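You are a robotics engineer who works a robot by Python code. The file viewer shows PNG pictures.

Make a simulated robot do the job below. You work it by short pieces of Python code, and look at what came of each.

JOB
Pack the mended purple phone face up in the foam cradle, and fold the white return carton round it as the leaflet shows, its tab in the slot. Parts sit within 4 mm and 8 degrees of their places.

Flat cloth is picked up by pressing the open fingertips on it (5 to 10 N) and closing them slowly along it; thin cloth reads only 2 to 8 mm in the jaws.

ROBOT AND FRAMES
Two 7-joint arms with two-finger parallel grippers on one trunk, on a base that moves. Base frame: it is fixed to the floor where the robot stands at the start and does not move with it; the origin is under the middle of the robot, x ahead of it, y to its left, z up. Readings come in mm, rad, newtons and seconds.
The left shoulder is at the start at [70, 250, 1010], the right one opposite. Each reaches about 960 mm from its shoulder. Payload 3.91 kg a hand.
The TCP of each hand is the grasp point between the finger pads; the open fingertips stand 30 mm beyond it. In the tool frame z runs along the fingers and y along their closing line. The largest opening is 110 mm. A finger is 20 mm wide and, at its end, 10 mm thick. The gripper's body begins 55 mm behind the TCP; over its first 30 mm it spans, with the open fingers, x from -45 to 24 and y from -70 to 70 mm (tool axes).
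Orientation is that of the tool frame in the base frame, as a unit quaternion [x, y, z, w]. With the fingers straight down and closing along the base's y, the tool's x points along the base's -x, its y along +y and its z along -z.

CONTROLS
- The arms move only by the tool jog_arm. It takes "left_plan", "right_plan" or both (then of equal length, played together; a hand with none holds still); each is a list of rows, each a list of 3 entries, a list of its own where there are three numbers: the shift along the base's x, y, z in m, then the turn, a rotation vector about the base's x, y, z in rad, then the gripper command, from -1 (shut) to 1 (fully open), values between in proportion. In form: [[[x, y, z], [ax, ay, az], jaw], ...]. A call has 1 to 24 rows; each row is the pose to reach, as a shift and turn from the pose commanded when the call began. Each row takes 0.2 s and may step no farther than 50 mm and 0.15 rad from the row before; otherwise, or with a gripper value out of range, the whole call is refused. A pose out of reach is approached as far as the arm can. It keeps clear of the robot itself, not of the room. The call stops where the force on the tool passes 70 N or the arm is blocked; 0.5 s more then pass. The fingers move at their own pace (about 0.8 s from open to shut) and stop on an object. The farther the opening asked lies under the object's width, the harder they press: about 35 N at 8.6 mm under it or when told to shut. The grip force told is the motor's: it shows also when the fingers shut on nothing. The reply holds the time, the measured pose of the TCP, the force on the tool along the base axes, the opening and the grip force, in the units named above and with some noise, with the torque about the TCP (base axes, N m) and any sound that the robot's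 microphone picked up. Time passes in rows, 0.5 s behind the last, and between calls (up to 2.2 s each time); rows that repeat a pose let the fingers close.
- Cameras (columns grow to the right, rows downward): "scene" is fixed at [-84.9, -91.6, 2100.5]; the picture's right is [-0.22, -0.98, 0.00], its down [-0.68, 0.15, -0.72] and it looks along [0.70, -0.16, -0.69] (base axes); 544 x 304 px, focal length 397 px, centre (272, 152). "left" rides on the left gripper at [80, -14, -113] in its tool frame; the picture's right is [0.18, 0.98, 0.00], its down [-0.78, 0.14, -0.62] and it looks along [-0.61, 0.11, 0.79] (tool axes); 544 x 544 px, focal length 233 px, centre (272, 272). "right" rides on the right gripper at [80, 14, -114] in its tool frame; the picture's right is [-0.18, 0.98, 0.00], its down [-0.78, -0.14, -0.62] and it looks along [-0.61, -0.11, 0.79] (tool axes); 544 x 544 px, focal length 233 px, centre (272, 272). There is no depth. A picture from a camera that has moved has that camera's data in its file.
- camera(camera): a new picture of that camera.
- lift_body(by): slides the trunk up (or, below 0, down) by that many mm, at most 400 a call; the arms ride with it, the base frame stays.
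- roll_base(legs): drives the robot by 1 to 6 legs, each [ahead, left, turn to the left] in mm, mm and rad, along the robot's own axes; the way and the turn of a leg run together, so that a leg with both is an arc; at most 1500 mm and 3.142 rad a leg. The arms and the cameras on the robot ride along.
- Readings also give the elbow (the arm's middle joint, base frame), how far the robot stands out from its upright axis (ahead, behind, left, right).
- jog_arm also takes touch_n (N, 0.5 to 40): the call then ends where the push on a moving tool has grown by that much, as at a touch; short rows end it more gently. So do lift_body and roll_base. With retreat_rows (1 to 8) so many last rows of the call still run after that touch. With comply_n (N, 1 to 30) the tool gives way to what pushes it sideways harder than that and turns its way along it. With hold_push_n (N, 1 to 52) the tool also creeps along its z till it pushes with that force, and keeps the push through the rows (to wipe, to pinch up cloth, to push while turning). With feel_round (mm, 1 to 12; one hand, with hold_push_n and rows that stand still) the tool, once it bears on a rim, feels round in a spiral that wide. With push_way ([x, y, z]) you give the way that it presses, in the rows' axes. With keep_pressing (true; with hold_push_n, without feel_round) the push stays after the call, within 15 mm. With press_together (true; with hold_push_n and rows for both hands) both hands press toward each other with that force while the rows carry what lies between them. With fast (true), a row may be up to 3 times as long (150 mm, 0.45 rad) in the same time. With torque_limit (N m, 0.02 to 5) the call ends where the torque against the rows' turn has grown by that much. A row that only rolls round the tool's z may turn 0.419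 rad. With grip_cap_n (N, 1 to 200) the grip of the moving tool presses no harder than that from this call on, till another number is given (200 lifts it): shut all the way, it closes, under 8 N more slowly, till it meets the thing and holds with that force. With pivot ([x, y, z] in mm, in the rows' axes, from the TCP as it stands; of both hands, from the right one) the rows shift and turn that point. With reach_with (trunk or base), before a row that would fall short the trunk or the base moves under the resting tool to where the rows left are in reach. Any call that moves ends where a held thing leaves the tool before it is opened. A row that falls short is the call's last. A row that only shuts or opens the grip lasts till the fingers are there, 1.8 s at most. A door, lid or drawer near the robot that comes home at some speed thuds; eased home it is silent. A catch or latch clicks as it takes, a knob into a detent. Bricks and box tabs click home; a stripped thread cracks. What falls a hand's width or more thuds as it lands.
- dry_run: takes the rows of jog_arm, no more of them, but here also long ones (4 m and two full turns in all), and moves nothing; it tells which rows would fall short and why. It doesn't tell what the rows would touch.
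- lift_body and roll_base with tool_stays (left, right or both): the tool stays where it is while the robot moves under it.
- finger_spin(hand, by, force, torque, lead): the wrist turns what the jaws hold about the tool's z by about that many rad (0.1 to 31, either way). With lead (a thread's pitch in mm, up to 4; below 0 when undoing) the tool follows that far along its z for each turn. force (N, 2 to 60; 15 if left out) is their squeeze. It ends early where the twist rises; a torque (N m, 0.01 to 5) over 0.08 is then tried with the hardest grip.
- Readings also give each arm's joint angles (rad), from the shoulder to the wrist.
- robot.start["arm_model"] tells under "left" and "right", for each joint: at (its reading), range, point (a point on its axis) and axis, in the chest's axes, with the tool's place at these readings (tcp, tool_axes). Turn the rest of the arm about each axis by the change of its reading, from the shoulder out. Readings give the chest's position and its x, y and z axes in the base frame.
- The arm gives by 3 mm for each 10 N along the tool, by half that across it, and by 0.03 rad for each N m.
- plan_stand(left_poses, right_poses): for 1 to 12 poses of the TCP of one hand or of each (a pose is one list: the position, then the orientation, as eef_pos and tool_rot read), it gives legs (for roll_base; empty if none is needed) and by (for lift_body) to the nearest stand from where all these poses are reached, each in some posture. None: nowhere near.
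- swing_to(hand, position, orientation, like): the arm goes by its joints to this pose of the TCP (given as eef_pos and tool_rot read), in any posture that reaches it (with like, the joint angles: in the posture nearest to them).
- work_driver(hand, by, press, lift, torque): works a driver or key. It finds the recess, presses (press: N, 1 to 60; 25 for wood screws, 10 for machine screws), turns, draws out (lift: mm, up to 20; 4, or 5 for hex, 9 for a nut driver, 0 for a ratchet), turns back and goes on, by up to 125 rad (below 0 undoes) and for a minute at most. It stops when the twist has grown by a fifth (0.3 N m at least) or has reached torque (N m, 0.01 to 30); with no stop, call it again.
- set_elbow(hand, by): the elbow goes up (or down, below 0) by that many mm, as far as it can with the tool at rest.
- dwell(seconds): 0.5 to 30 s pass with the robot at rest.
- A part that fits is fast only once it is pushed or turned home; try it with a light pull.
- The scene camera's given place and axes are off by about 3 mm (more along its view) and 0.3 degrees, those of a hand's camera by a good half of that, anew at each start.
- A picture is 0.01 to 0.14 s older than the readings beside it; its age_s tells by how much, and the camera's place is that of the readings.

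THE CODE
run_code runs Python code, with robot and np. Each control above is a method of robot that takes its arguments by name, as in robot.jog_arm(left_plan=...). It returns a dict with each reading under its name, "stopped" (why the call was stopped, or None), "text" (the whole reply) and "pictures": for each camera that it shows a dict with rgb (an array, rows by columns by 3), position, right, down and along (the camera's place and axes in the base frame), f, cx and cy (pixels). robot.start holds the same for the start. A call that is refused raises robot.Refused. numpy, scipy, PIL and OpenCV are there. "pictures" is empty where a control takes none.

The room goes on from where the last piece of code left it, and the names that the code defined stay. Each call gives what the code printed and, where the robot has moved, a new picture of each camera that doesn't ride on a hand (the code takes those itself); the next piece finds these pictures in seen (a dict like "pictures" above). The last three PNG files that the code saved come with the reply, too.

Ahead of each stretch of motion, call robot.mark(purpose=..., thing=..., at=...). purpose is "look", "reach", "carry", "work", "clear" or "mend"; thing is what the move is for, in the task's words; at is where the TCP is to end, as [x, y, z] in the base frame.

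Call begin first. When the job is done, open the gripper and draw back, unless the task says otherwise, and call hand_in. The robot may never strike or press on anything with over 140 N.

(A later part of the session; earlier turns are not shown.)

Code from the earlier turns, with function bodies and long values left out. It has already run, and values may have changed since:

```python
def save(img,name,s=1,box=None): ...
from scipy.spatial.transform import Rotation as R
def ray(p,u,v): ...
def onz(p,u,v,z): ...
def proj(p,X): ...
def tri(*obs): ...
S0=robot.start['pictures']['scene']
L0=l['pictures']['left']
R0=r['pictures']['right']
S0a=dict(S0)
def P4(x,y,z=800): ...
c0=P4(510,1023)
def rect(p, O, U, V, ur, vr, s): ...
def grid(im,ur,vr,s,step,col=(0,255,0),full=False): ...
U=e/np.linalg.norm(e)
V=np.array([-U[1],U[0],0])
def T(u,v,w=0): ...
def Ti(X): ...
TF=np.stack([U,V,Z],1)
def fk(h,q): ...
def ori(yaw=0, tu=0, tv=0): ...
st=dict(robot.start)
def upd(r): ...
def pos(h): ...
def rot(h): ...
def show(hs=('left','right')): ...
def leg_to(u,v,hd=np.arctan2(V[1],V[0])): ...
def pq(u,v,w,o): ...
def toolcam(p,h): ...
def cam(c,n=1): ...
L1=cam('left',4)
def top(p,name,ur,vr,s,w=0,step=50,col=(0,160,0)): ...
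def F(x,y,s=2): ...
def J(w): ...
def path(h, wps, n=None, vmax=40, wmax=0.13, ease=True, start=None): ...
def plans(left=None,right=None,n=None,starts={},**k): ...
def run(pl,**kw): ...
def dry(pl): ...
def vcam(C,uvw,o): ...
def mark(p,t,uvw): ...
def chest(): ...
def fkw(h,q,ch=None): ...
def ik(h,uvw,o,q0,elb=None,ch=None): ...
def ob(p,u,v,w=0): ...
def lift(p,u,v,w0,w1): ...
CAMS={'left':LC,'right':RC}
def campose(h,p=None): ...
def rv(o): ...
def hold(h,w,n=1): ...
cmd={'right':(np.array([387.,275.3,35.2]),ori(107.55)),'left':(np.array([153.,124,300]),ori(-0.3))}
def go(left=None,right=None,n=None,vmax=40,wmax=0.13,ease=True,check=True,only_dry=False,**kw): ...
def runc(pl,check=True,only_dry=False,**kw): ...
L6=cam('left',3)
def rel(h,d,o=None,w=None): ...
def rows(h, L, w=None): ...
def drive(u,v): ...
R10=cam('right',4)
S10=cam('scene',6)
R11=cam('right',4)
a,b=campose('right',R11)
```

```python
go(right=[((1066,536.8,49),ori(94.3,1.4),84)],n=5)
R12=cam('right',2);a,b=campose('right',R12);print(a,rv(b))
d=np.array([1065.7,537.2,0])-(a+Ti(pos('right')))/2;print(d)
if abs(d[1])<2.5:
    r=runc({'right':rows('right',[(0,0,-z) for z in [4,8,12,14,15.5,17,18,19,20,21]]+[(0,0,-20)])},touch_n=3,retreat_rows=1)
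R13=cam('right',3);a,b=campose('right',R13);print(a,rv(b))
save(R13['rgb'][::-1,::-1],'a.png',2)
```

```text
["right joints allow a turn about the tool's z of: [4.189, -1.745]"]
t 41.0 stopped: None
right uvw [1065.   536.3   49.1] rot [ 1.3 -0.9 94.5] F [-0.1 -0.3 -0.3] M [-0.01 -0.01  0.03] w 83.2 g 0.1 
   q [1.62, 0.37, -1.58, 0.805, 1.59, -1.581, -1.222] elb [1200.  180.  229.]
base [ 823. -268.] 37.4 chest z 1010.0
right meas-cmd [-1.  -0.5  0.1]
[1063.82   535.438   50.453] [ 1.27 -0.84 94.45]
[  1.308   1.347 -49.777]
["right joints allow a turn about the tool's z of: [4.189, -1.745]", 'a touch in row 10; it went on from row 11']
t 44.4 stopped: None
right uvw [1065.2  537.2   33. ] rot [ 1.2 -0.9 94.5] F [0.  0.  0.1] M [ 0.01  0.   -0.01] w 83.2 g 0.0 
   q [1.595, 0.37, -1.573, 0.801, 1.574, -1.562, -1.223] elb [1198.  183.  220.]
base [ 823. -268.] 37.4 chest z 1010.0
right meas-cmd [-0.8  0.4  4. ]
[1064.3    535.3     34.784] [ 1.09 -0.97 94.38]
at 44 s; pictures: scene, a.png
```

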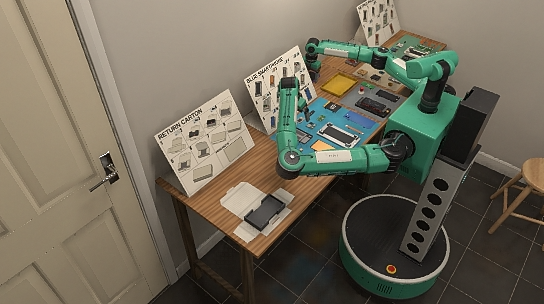

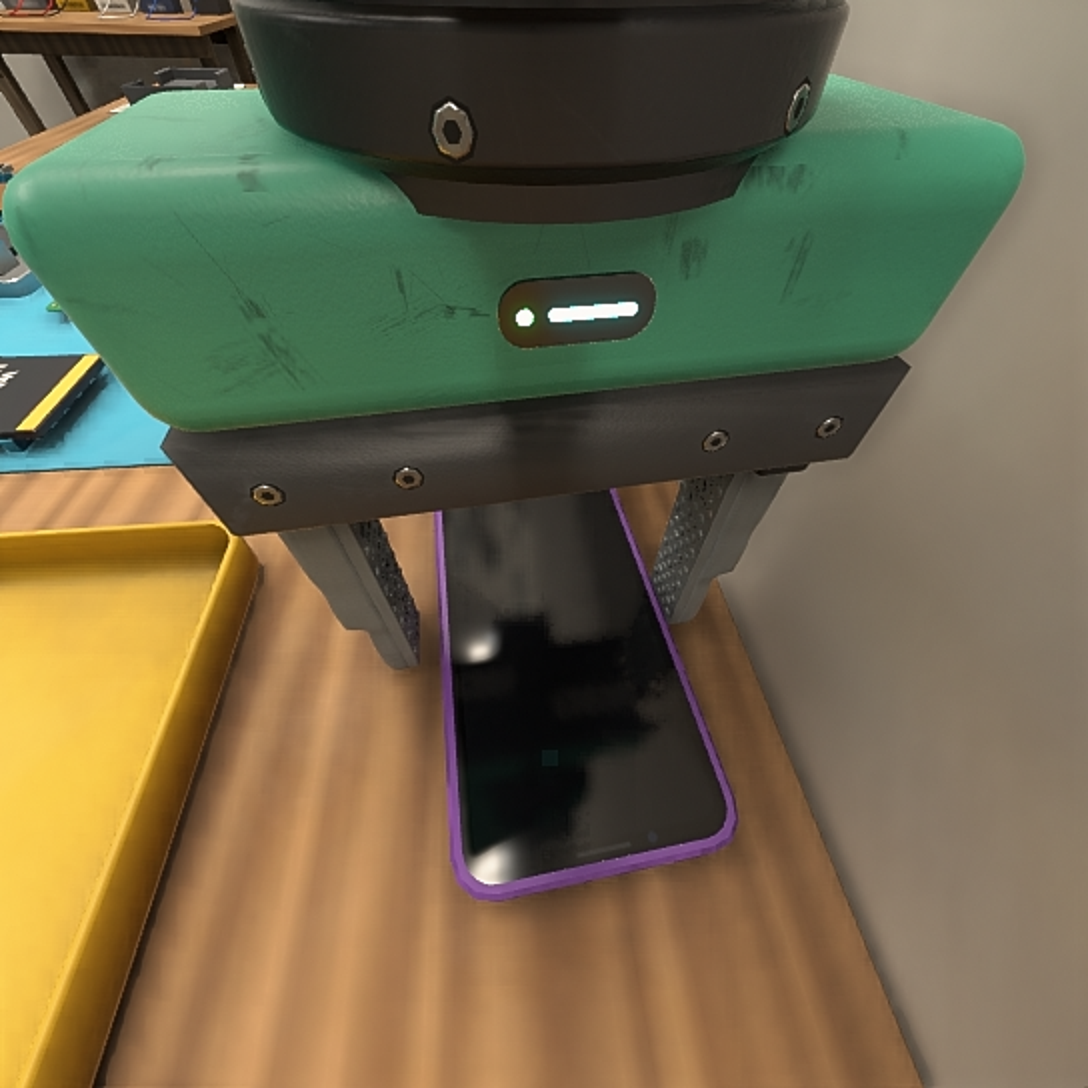

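```python
cmd['right']=(np.array([1066,536.8,33.]),cmd['right'][1])
runc({'right':rows('right',[((0,0,0),None,55)])},grip_cap_n=20)
if 70<st['right_grip_width']<78:
    mark('carry','purple phone',(165,103,47))
    go(right=[rel('right',(0,-3,22)),((1068,480,110),ori(92,0.5),None),((1060,330,150),ori(90.5),None)],vmax=28)
R14=cam('right',4)
save(R14['rgb'][::-1,::-1],'a.png',2)
def trect(p,h,z,xr=(-50,100),yr=(-60,60),s=8):
    C=dict(CAMS[h]);C['rgb']=p['rgb']
    return grid(rect(C,[0,0,z],[1,0,0],[0,-1,0],xr,yr,s),xr,yr,s,10)
save(trect(R14,'right',22),'b.png')
```

```text
["right joints allow a turn about the tool's z of: [4.189, -1.745]"]
t 45.5 stopped: None
right uvw [1064.   535.    32.1] rot [ 1.2 -0.9 94.4] F [ 1.2 -0.4  1.5] M [ 0.04  0.02 -0.02] w 73.4 g 20.9 
   q [1.593, 0.372, -1.573, 0.805, 1.574, -1.564, -1.22] elb [1198.  183.  220.]
base [ 823. -268.] 37.4 chest z 1010.0
right meas-cmd [-2.  -1.8 -0.9]
["right joints allow a turn about the tool's z of: [3.665, -2.269]"]
t 48.3 stopped: None
right uvw [1059.2  328.3  152.1] rot [-0.  -0.1 90.7] F [-0.3 -0.5 -2.4] M [-0.01  0.02  0.01] w 73.7 g 20.9 
   q [1.759, 0.778, -1.482, 1.705, 1.731, -1.768, -0.641] elb [1340.   94.  266.]
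base [ 823. -268.] 37.4 chest z 1009.8
right meas-cmd [-0.8 -1.7  2.1]
at 48 s; pictures: scene, a.png, b.png
```

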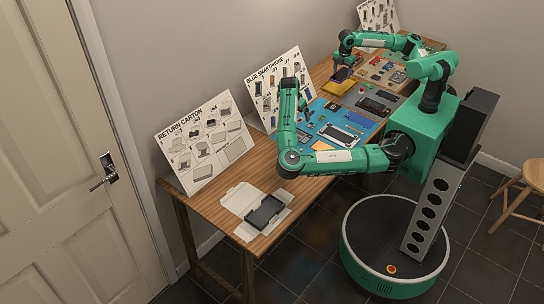

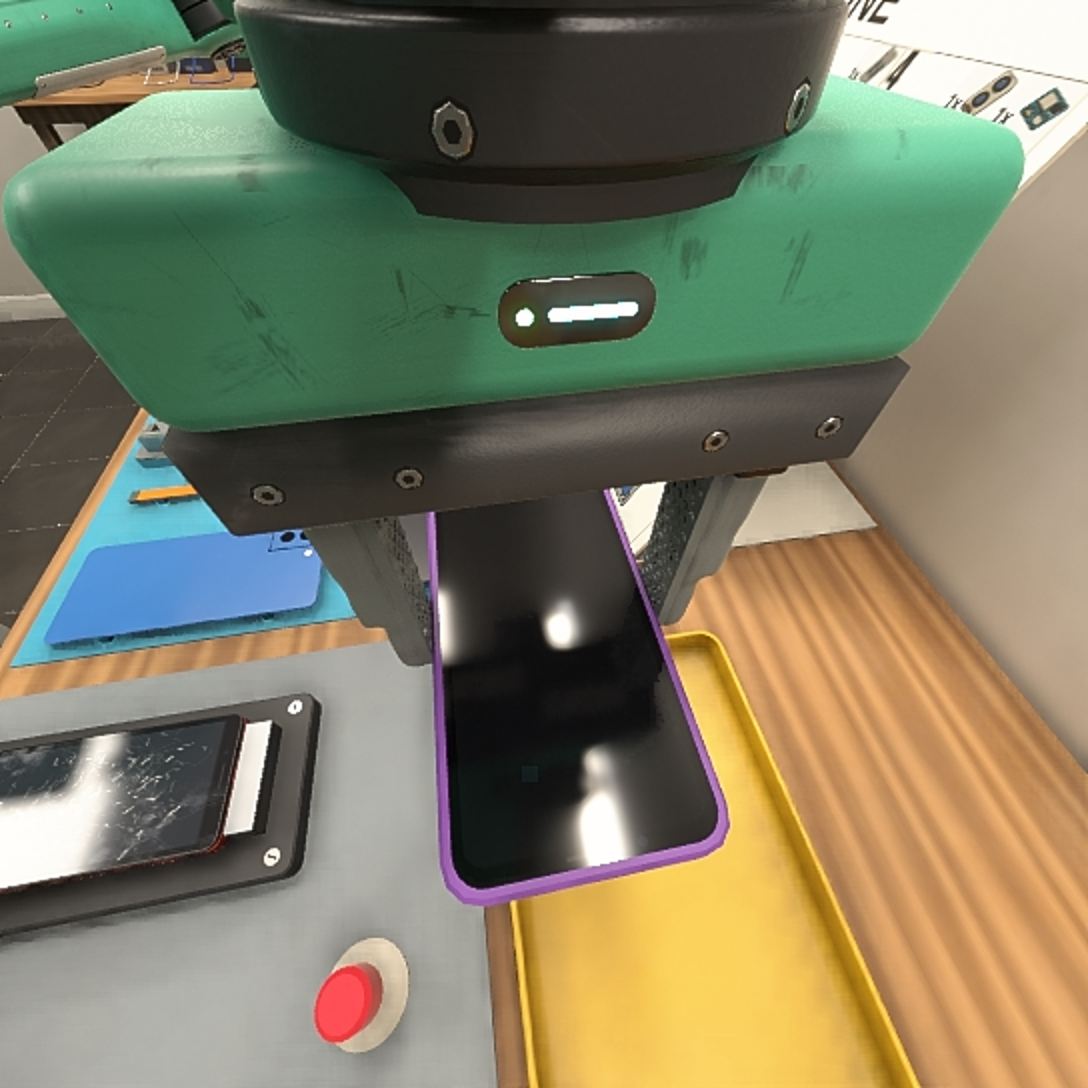

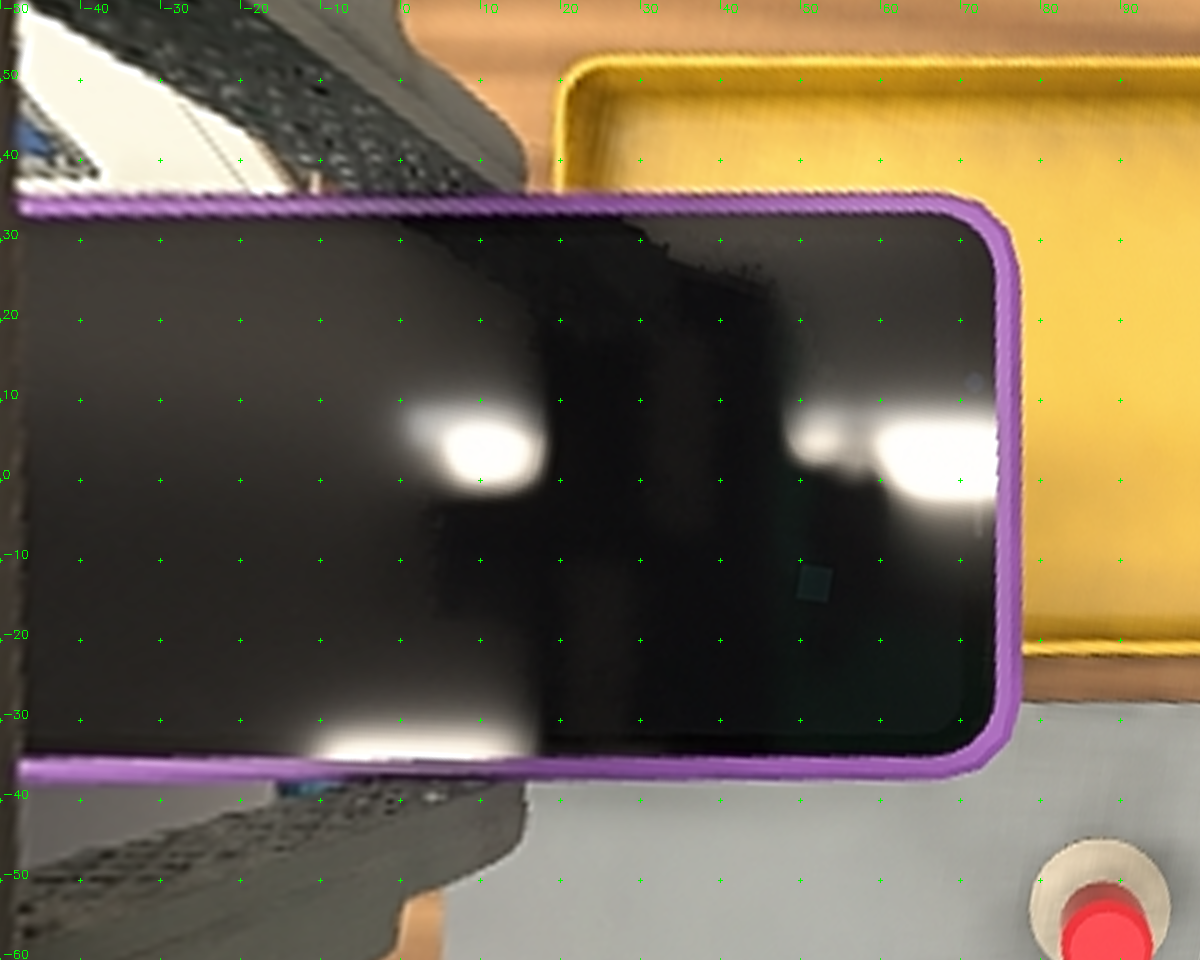

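```python
drive(172,-440)
go(right=[((270,120,125),ori(90.6),None),((163,103.5,72),ori(90.6),None)],vmax=32)
R15=cam('right',4);L15=cam('left',3);a,b=campose('right',R15);print(a,rv(b),Ti(R15['position']))
def both(Lp,Rp,name='a.png'): save(np.hstack([Lp['rgb'][::-1,::-1][150:],Rp['rgb'][::-1,::-1][150:]]),name,1.7)
both(L15,R15)
top(R15,'b.png',(100,340),(0,220),5,1.5,20);top(L15,'c.png',(0,280),(0,220),5,1.5,20)
```

```text
t 52.1 stopped: None
left uvw [-32.5 120.3 169.9] rot [ 15.8 -15.5 -89.1] F [ 0.2 -0.1 -0.1] M [ 0.01  0.04 -0.01] w 110.2 g 0.1 
   q [1.67, 0.923, -1.325, 1.838, 1.916, -1.576, -0.593] elb [-374. -109.  239.]
right uvw [419.7 158.6 150.7] rot [-0.  -0.1 90.7] F [-0.3 -0.  -1. ] M [ 0.02  0.01 -0.03] w 73.7 g 20.8 
   q [1.758, 0.778, -1.482, 1.703, 1.731, -1.768, -0.642] elb [697. -77. 266.]
base [ 180. -436.] 37.3 chest z 1009.3
["right joints allow a turn about the tool's z of: [3.142, -2.793]"]
t 54.8 stopped: None
right uvw [160.8 103.   73.5] rot [-0.  -0.1 90.7] F [ 0.1 -0.6 -2. ] M [-0.04 -0.01  0.01] w 73.7 g 20.8 
   q [1.665, 0.272, -1.538, 1.689, 1.662, -1.618, -0.169] elb [522.  19. 244.]
base [ 181. -436.] 37.3 chest z 1010.6
right meas-cmd [-2.2 -0.5  1.5]
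[159.285 102.31   73.682] [ 0.01 -0.16 90.53] [239.553  88.601 187.9  ]
at 55 s; pictures: scene, a.png, b.png, c.png
```

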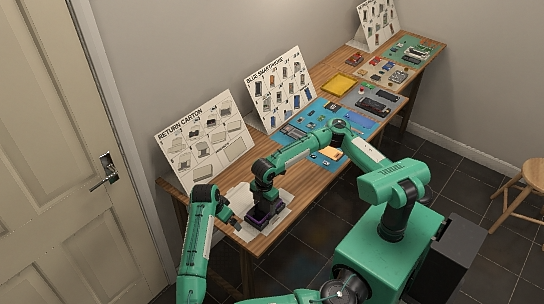

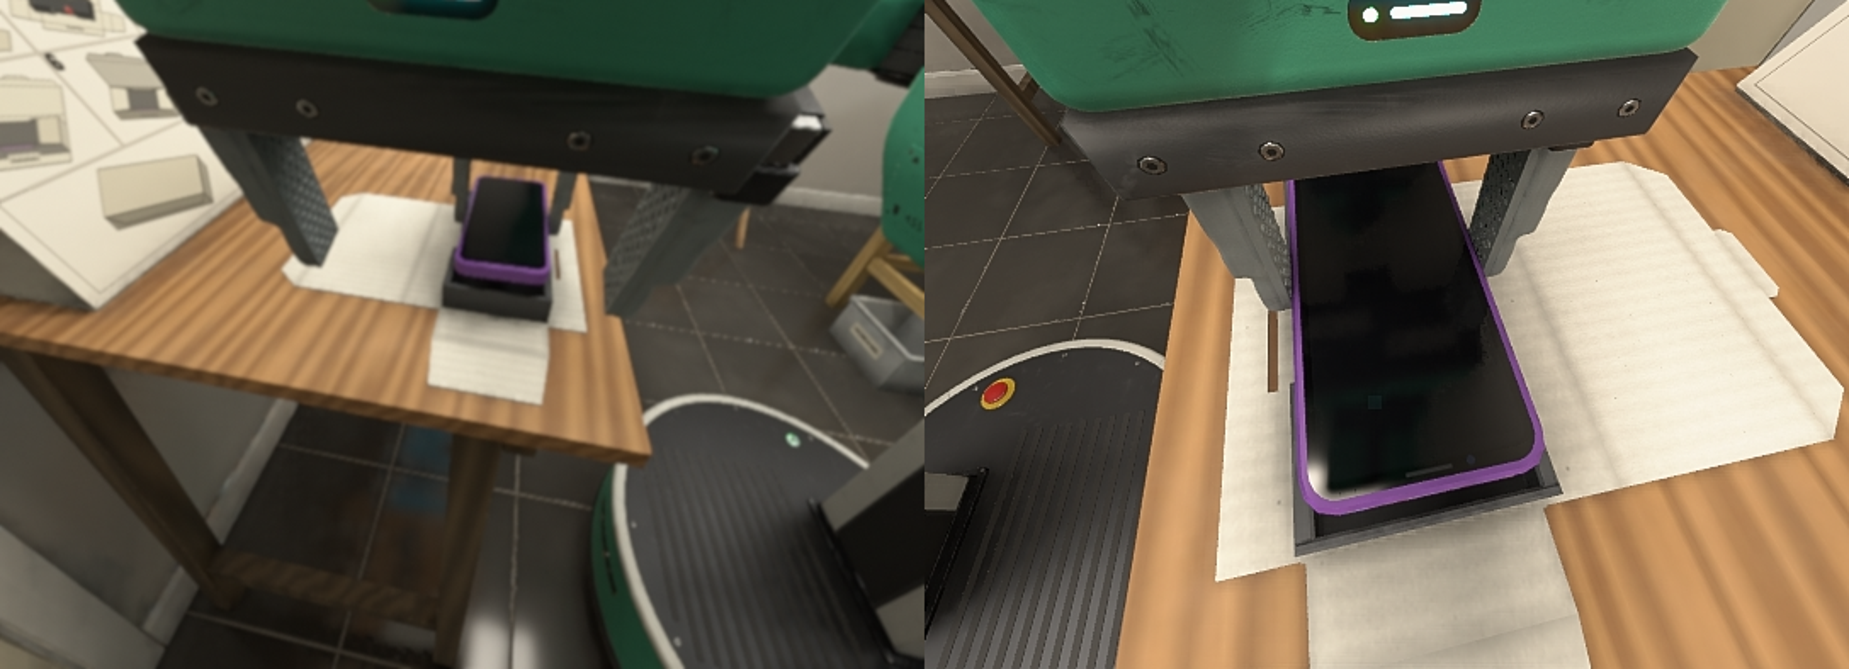

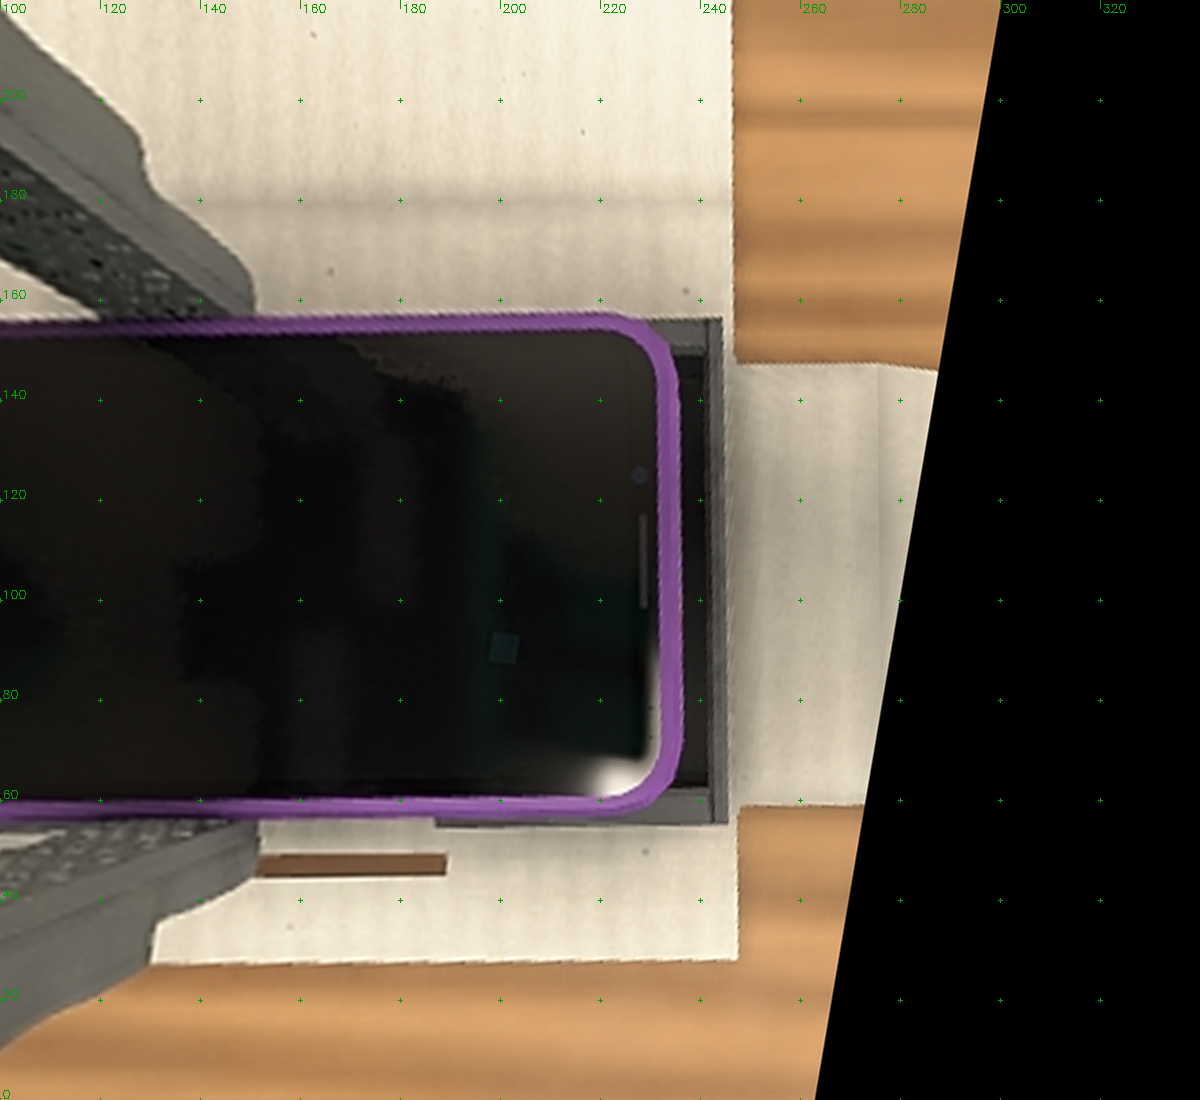

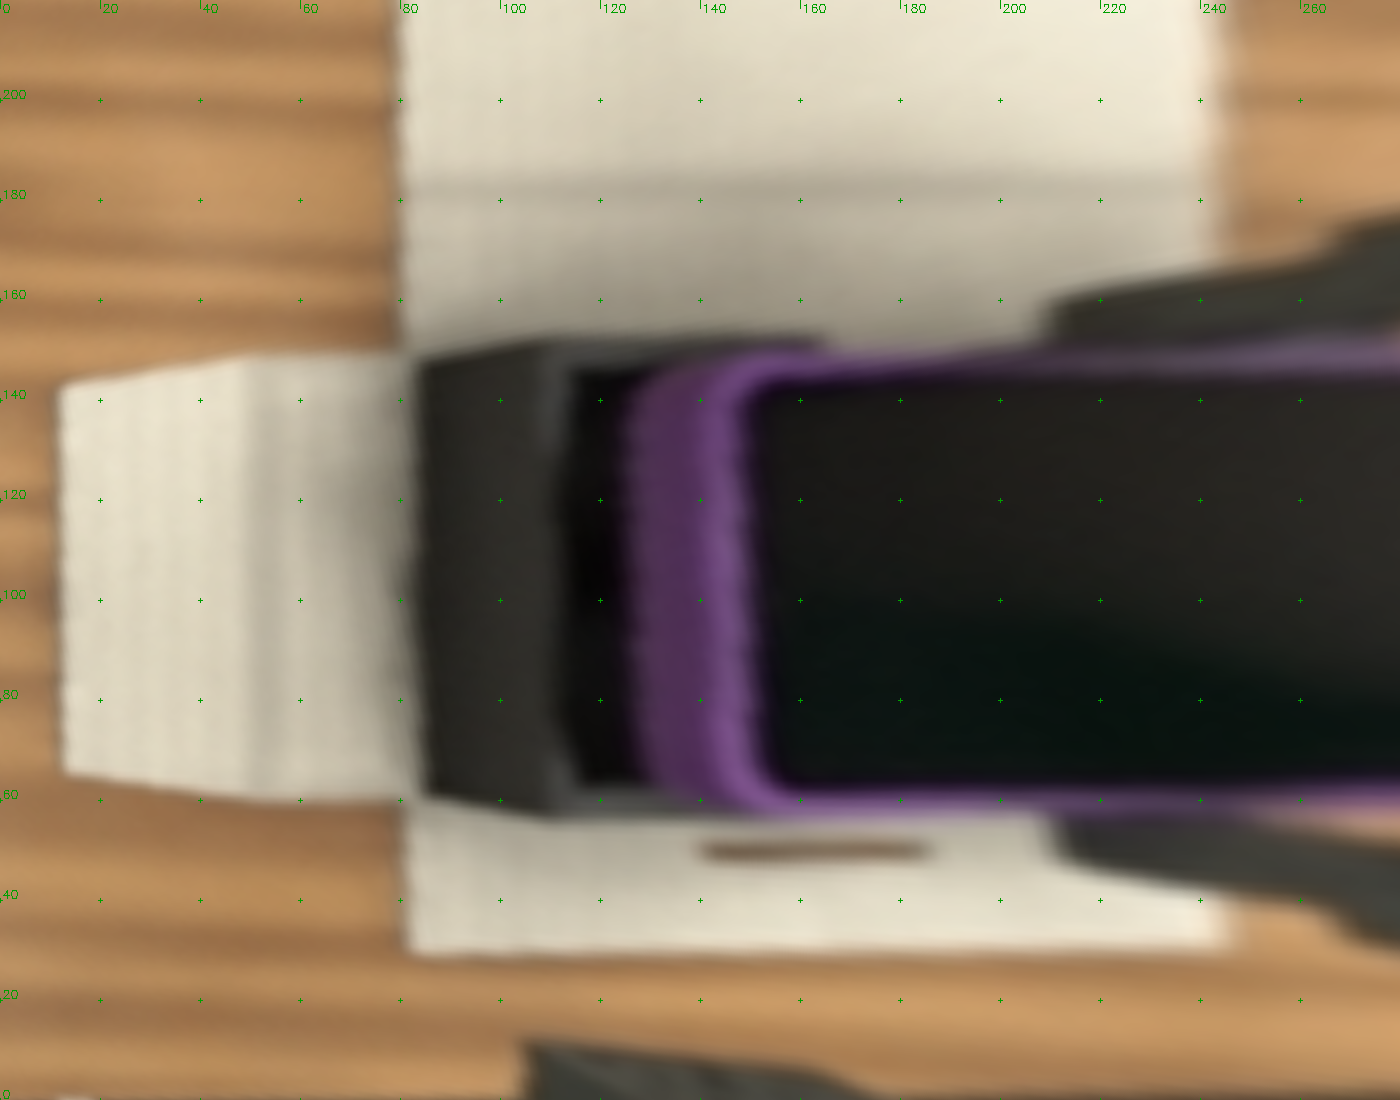

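```python
go(right=[((162.6,103.8,59.5),ori(90.7,0.8),None)],n=4)
R16=cam('right',4);L16=cam('left',3);a,b=campose('right',R16);print(a,rv(b),Ti(R16['position']))
top(R16,'b.png',(110,270),(40,170),8,26,10);top(L16,'c.png',(40,280),(30,180),5,26,10)
```

```text
["right joints allow a turn about the tool's z of: [3.142, -2.793]"]
t 55.9 stopped: None
right uvw [161.7 104.3  59.1] rot [ 0.7 -0.7 90.6] F [ 1.2  0.4 -0.7] M [0.05 0.04 0.01] w 73.7 g 19.9 
   q [1.66, 0.278, -1.564, 1.703, 1.639, -1.587, -0.162] elb [525.  22. 246.]
base [ 181. -436.] 37.3 chest z 1010.7
right meas-cmd [-0.9  0.5 -0.4]
[161.414 103.942  60.838] [ 0.58 -0.76 90.6 ] [241.657  88.866 174.9  ]
at 56 s; pictures: scene, b.png, c.png
```

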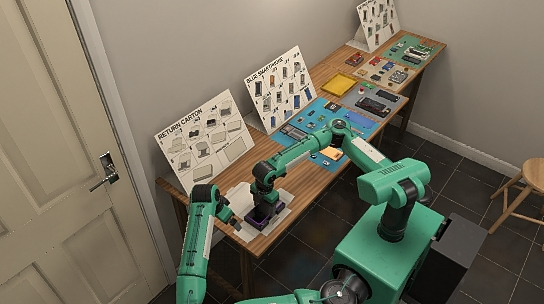

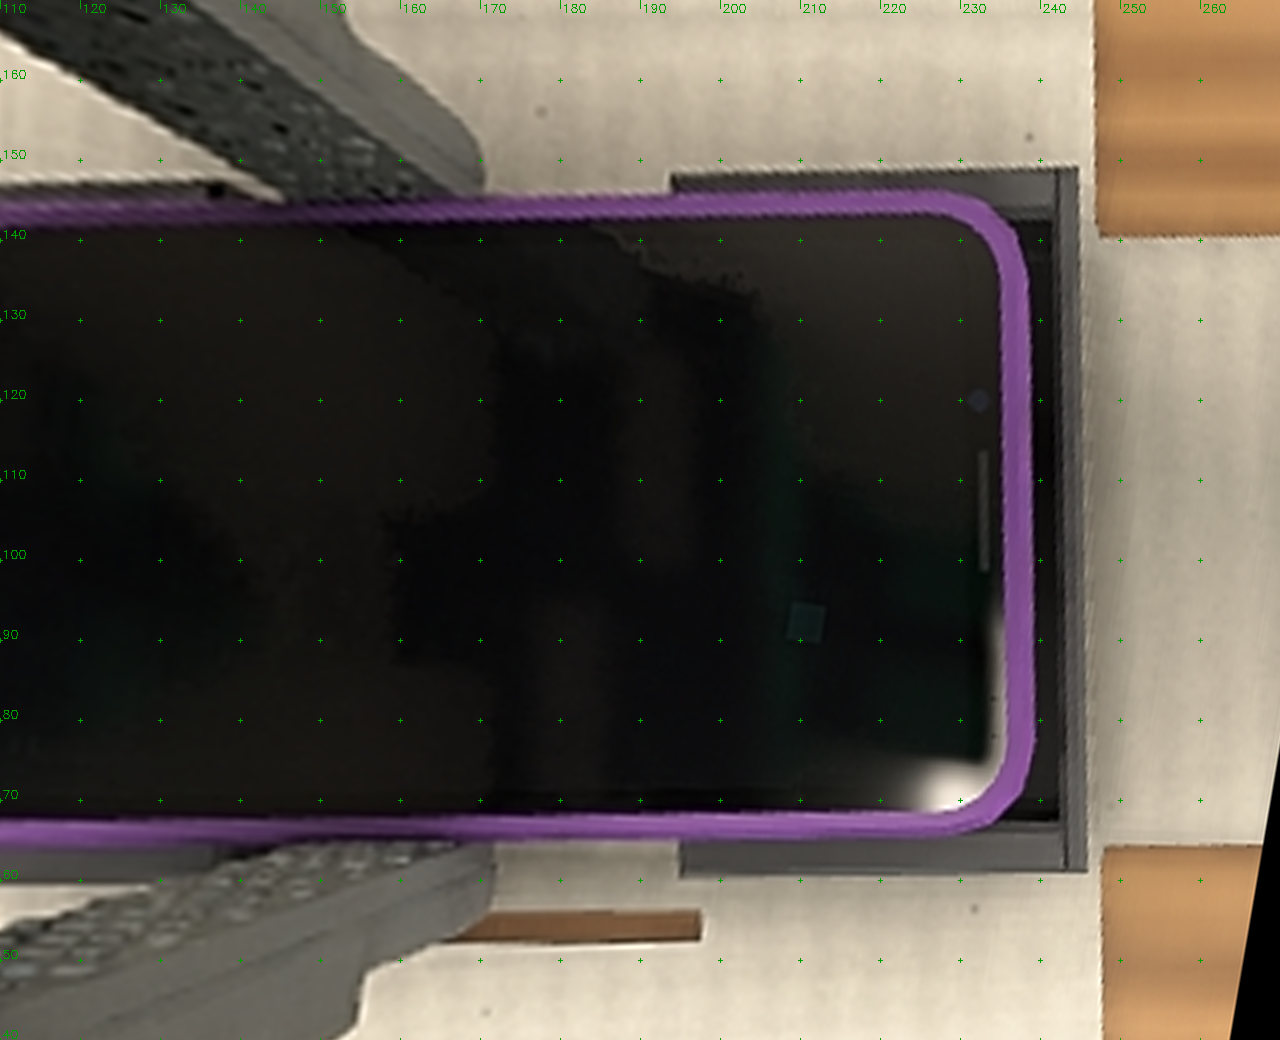

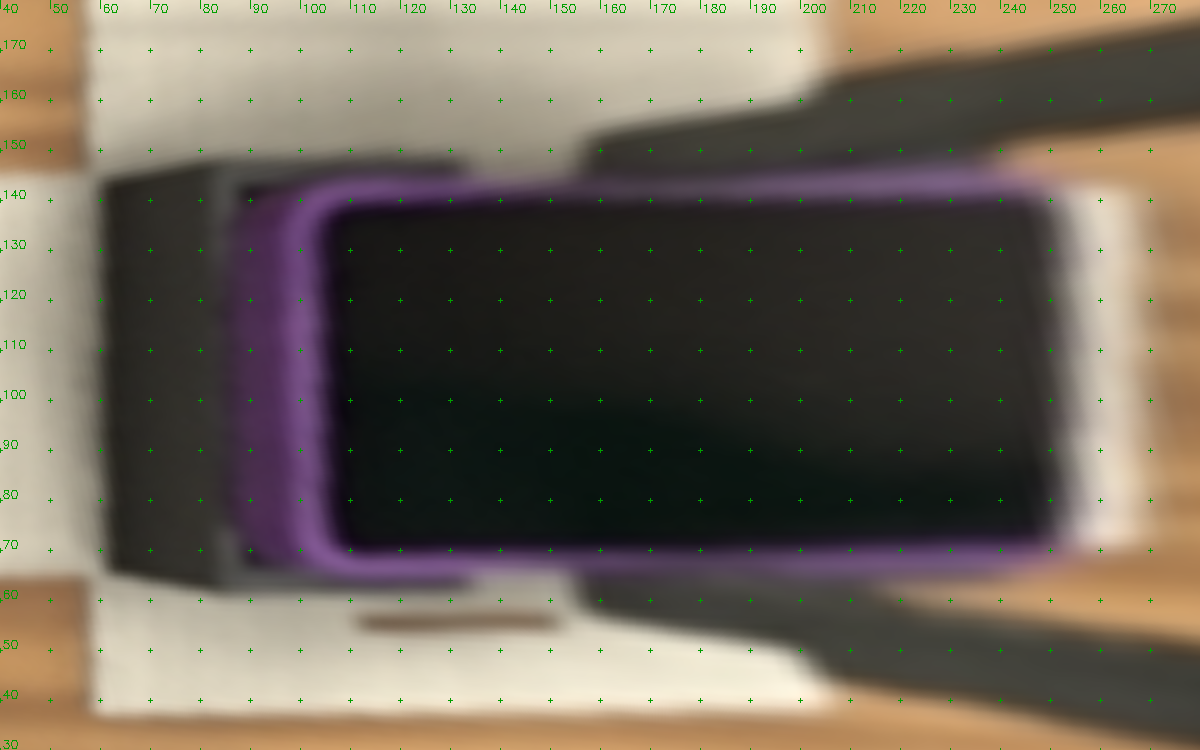

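```python
r=runc({'right':rows('right',[(1.9,0.3,-0.3),(1.9,0.3,-1.2)]+[(1.9,0.3,-z) for z in np.arange(2.4,19,1.3)])},touch_n=3.5)
R17=cam('right',4);L17=cam('left',3);a,b=campose('right',R17);print(a,rv(b),Ti(R17['position']))
top(R17,'b.png',(110,270),(40,170),8,26,10);top(L17,'c.png',(40,280),(30,180),5,26,10)
```

```text
["right joints allow a turn about the tool's z of: [3.142, -2.793]", "stopped in row 13 (right hand): the force on the tool changed by as much as was asked; the commanded pose now lies on the row's line, as far along as the tool got"]
t 59.2 stopped: stopped in row 13 (right hand): the force on the tool changed by as much as was asked; the commanded pose now lies on the row's line, as far along as the tool got
right uvw [162.5 103.8  47.9] rot [ 0.7 -0.7 90.6] F [ 0.4 -0.8  0.5] M [0.03 0.09 0.  ] w 73.7 g 20.6 
   q [1.641, 0.283, -1.573, 1.709, 1.62, -1.573, -0.162] elb [527.  22. 235.]
base [ 181. -436.] 37.3 chest z 1010.6
right meas-cmd [0. 0. 0.]
[162.264 103.232  48.969] [ 0.73 -0.68 90.46] [242.781  87.866 162.8  ]
at 59 s; pictures: scene, b.png, c.png
```

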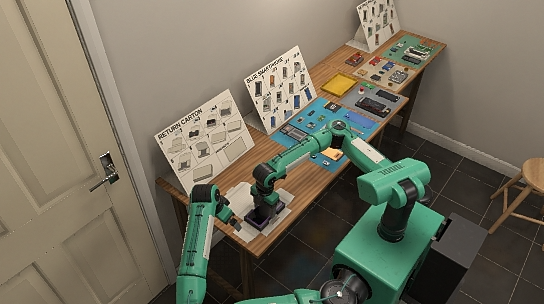

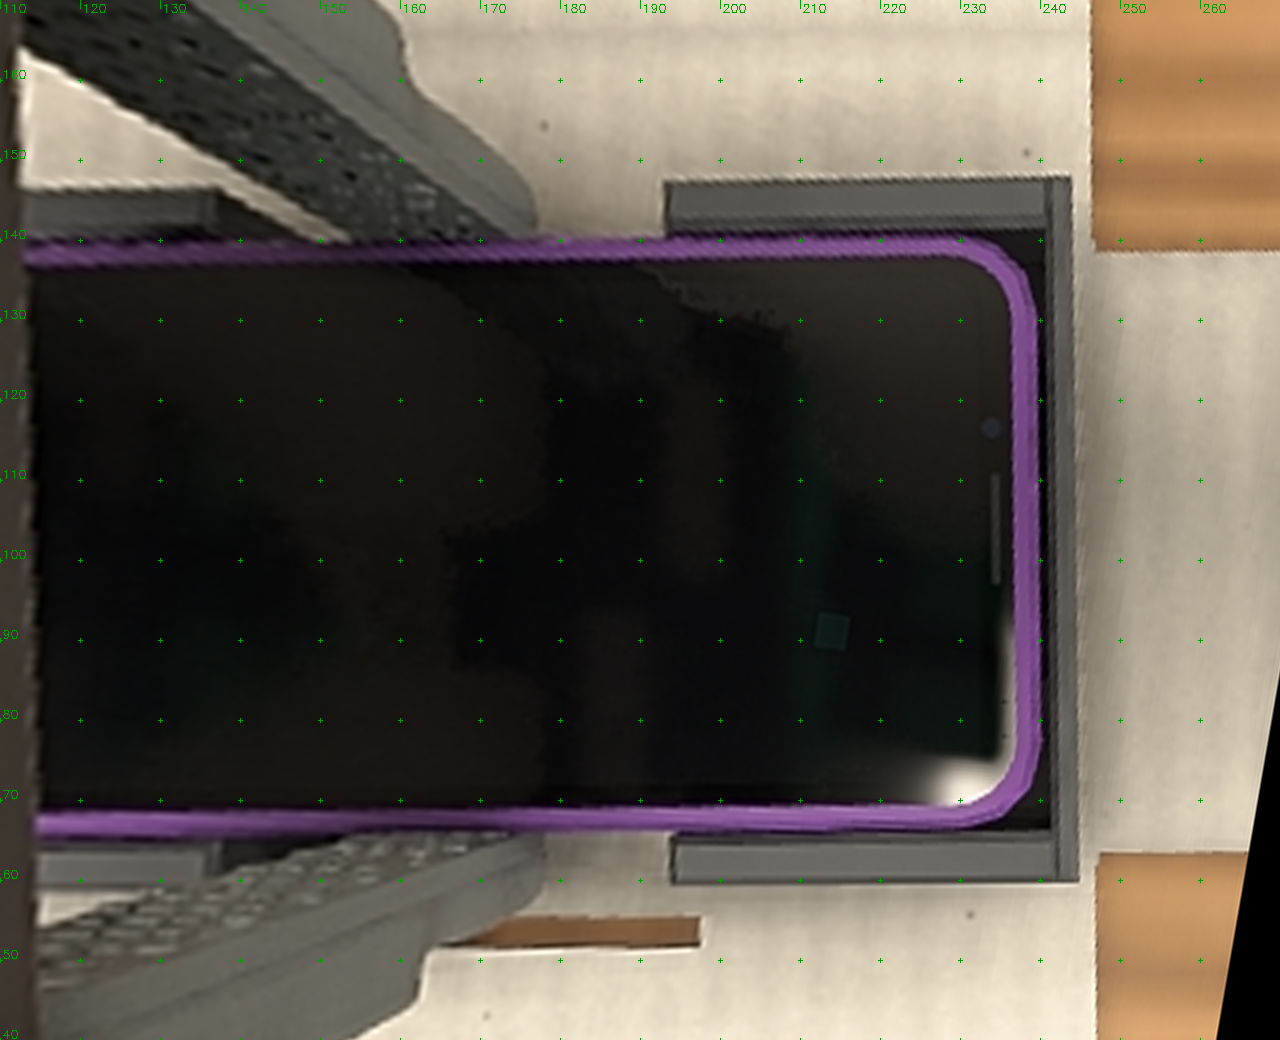

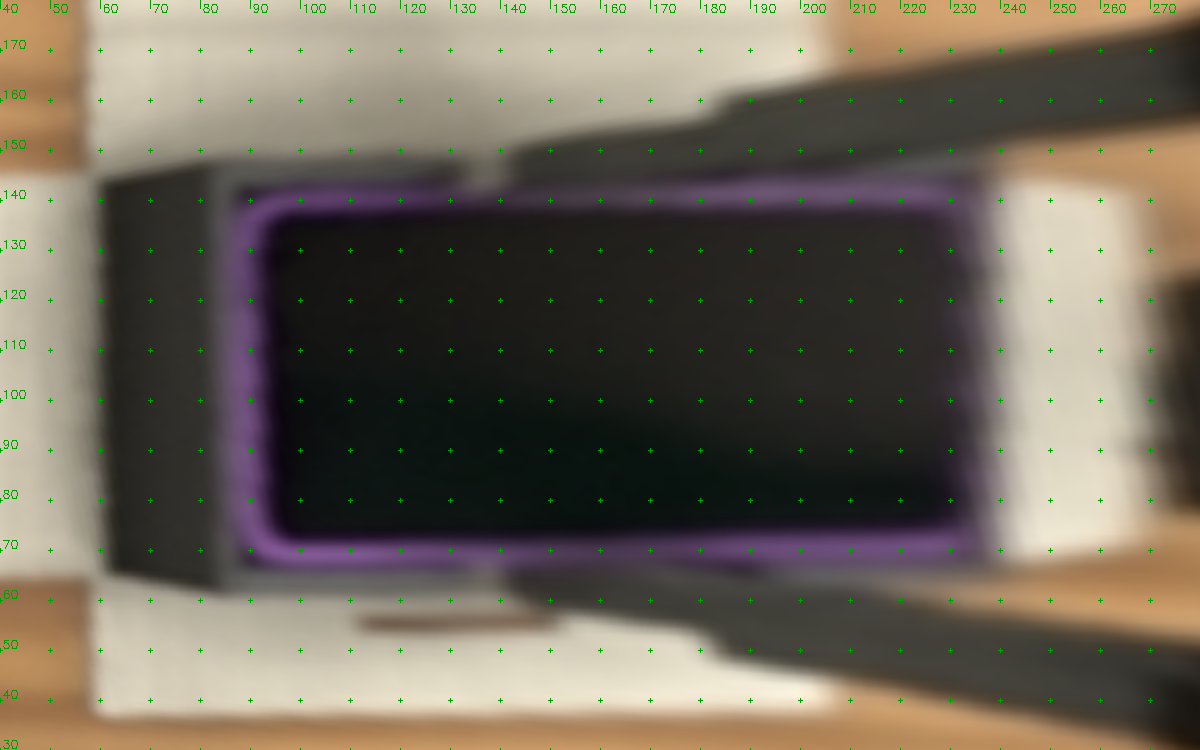

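```python
def at(pt,o,tp=(0,0,30)):
    # TCP (uvw) such that tool point tp is at pt
    return np.array(pt,float)-TF.T@o.apply(np.array(tp,float))
def where(h,tp=(0,0,30)): return Ti(pos(h)+rot(h).apply(np.array(tp,float)))
mark('clear','purple phone',(180,104,70))
runc({'right':rows('right',[((0,0,0),None,84)])})
oR=ori(90.6,0,25);oL=ori(-89.5)
pR=at((214,103.6,31),oR,(10,0,30))
mark('reach','return carton',(52,102.5,31))
go(right=[(cmd['right'][0]+[0,0,22],None,84),(pR+[-6,0,10],ori(90.6,0,21),77),(pR,oR,76)],left=[((40,102.5,80),ori(-89.5,0,-3),102),((52,102.5,44),oL,102)],vmax=22,wmax=0.1)
R18=cam('right',3);L18=cam('left',3);both(L18,R18);a,b=campose('left',L18);print(a,rv(b))
top(L18,'b.png',(-20,160),(20,180),6,2,10)
```

```text
["right joints allow a turn about the tool's z of: [3.142, -2.793]"]
t 59.7 stopped: None
right uvw [163.5 104.2  47.4] rot [ 0.7 -0.7 90.6] F [ 0.3  0.1 -0.5] M [0.01 0.   0.01] w 83.7 g 0.1 
   q [1.641, 0.283, -1.573, 1.71, 1.62, -1.574, -0.162] elb [527.  22. 235.]
base [ 181. -436.] 37.3 chest z 1010.7
right meas-cmd [ 1.1  0.4 -0.5]
["left joints allow a turn about the tool's z of: [2.618, -3.316]", "right joints allow a turn about the tool's z of: [3.316, -2.618]"]
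t 62.6 stopped: None
left uvw [ 49.8 101.8  43.3] rot [  0.1  -0.4 -89.6] F [-0.1 -0.   0.7] M [ 0.03 -0.02 -0.01] w 101.0 g 0.1 
   q [1.611, 0.663, -1.548, 1.913, 1.618, -1.6, -0.307] elb [-295.  -34.  224.]
right uvw [219.2 101.9  63.4] rot [20.  19.5 88.9] F [ 0.8 -0.3  0.4] M [-0.    0.01 -0.02] w 77.5 g 0.1 
   q [1.497, 0.6, -1.4, 1.89, 1.674, -1.292, -0.312] elb [645. -29. 185.]
base [ 181. -436.] 37.3 chest z 1008.0
left meas-cmd [-2.2 -0.7 -0.7]
right meas-cmd [ 1.6 -1.6  1. ]
[ 50.323 102.567  43.845] [ -0.13  -0.25 -89.56]
at 63 s; pictures: scene, a.png, b.png
```

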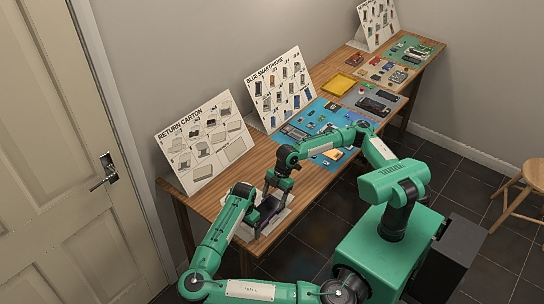

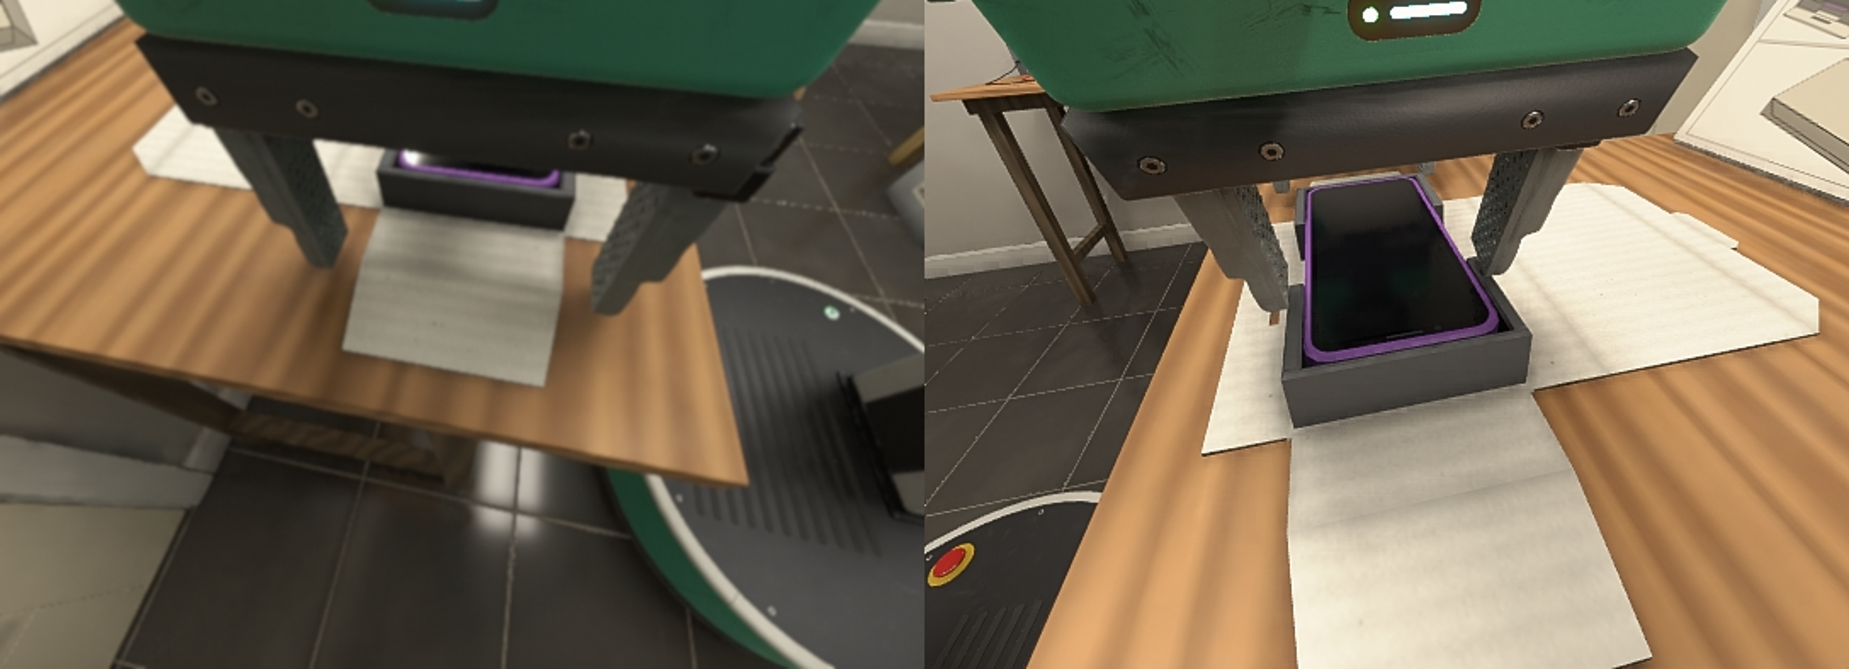

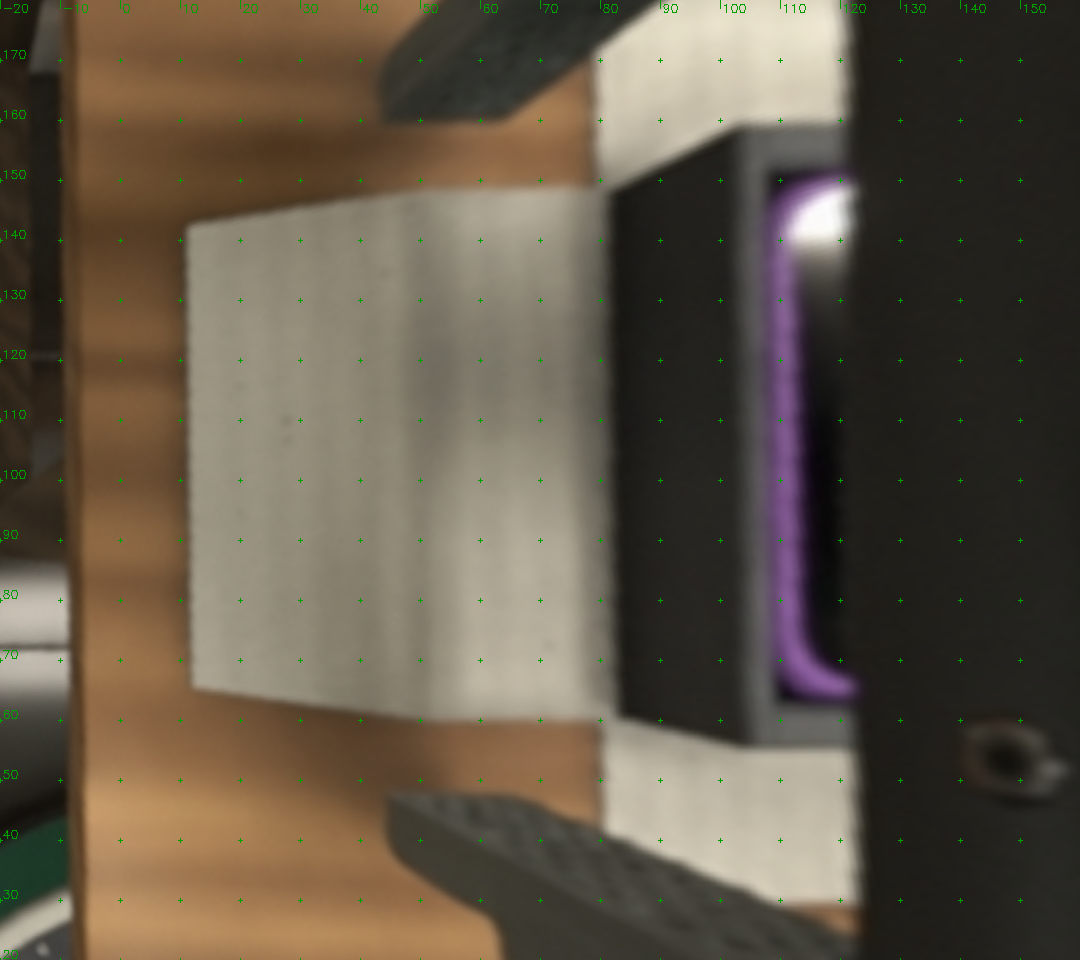

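```python
def touch(h,L,after,n=2.5,w=None):
    last=np.array(L[-1] if np.ndim(L[-1][0])==0 else L[-1][0],float)
    rr=None if np.ndim(L[-1][0])==0 else L[-1][1]
    pl={h:rows(h,list(L)+[(last+np.array(a),rr) for a in after],w)}
    c=cmd[h]
    r=run(pl,touch_n=n,**({'retreat_rows':len(after)} if after else {}))
    F_=TF.T@st[h+'_wrist_force']
    cmd[h]=(Ti(pos(h))-F_*[0.15,0.15,0.3],R.from_rotvec(pl[h][-1][1])*c[1]);print('tip',where(h).round(1))
    return r
mark('work','return carton',at((214,103.6,25),oR,(10,0,30)))
touch('right',[(0,0.5,-z) for z in (2,4,5.5,7,8.5,10,11.5)],[(0,0,-2)])
mark('reach','return carton',(53,102.4,30.5))
touch('left',[(1,0,-z) for z in (4,8,10.5,12,13,14,15,16,17,18,19)],[(0,0,-0.8)])
L19=cam('left',3);a,b=campose('left',L19);print(a,rv(b))
top(L19,'b.png',(-20,160),(20,180),6,2,10)
```

```text
["right joints allow a turn about the tool's z of: [3.316, -2.618]", 'a touch in row 4; it went on from row 8']
t 64.5 stopped: None
right uvw [217.8 105.   58.6] rot [19.9 19.6 88.9] F [-0.9  0.7  3.1] M [-0.14  0.06 -0.12] w 77.5 g 0.1 
   q [1.489, 0.599, -1.403, 1.885, 1.67, -1.286, -0.318] elb [642. -26. 184.]
base [ 181. -436.] 37.3 chest z 1008.0
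tip [205.1 105.   31.4]
["left joints allow a turn about the tool's z of: [2.618, -3.316]", 'a touch in row 8; it went on from row 12']
t 67.0 stopped: None
left uvw [ 51.5 102.8  30.9] rot [  0.2  -0.3 -89.8] F [-0.   1.3  1.3] M [ 0.16  0.04 -0.06] w 101.1 g 1.1 
   q [1.59, 0.661, -1.557, 1.915, 1.593, -1.583, -0.305] elb [-294.  -36.  214.]
base [ 181. -436.] 37.3 chest z 1008.0
tip [ 51.6 102.7   0.9]
[ 52.168 102.099  30.766] [  0.1   -0.23 -89.6 ]
at 67 s; pictures: scene, b.png
```

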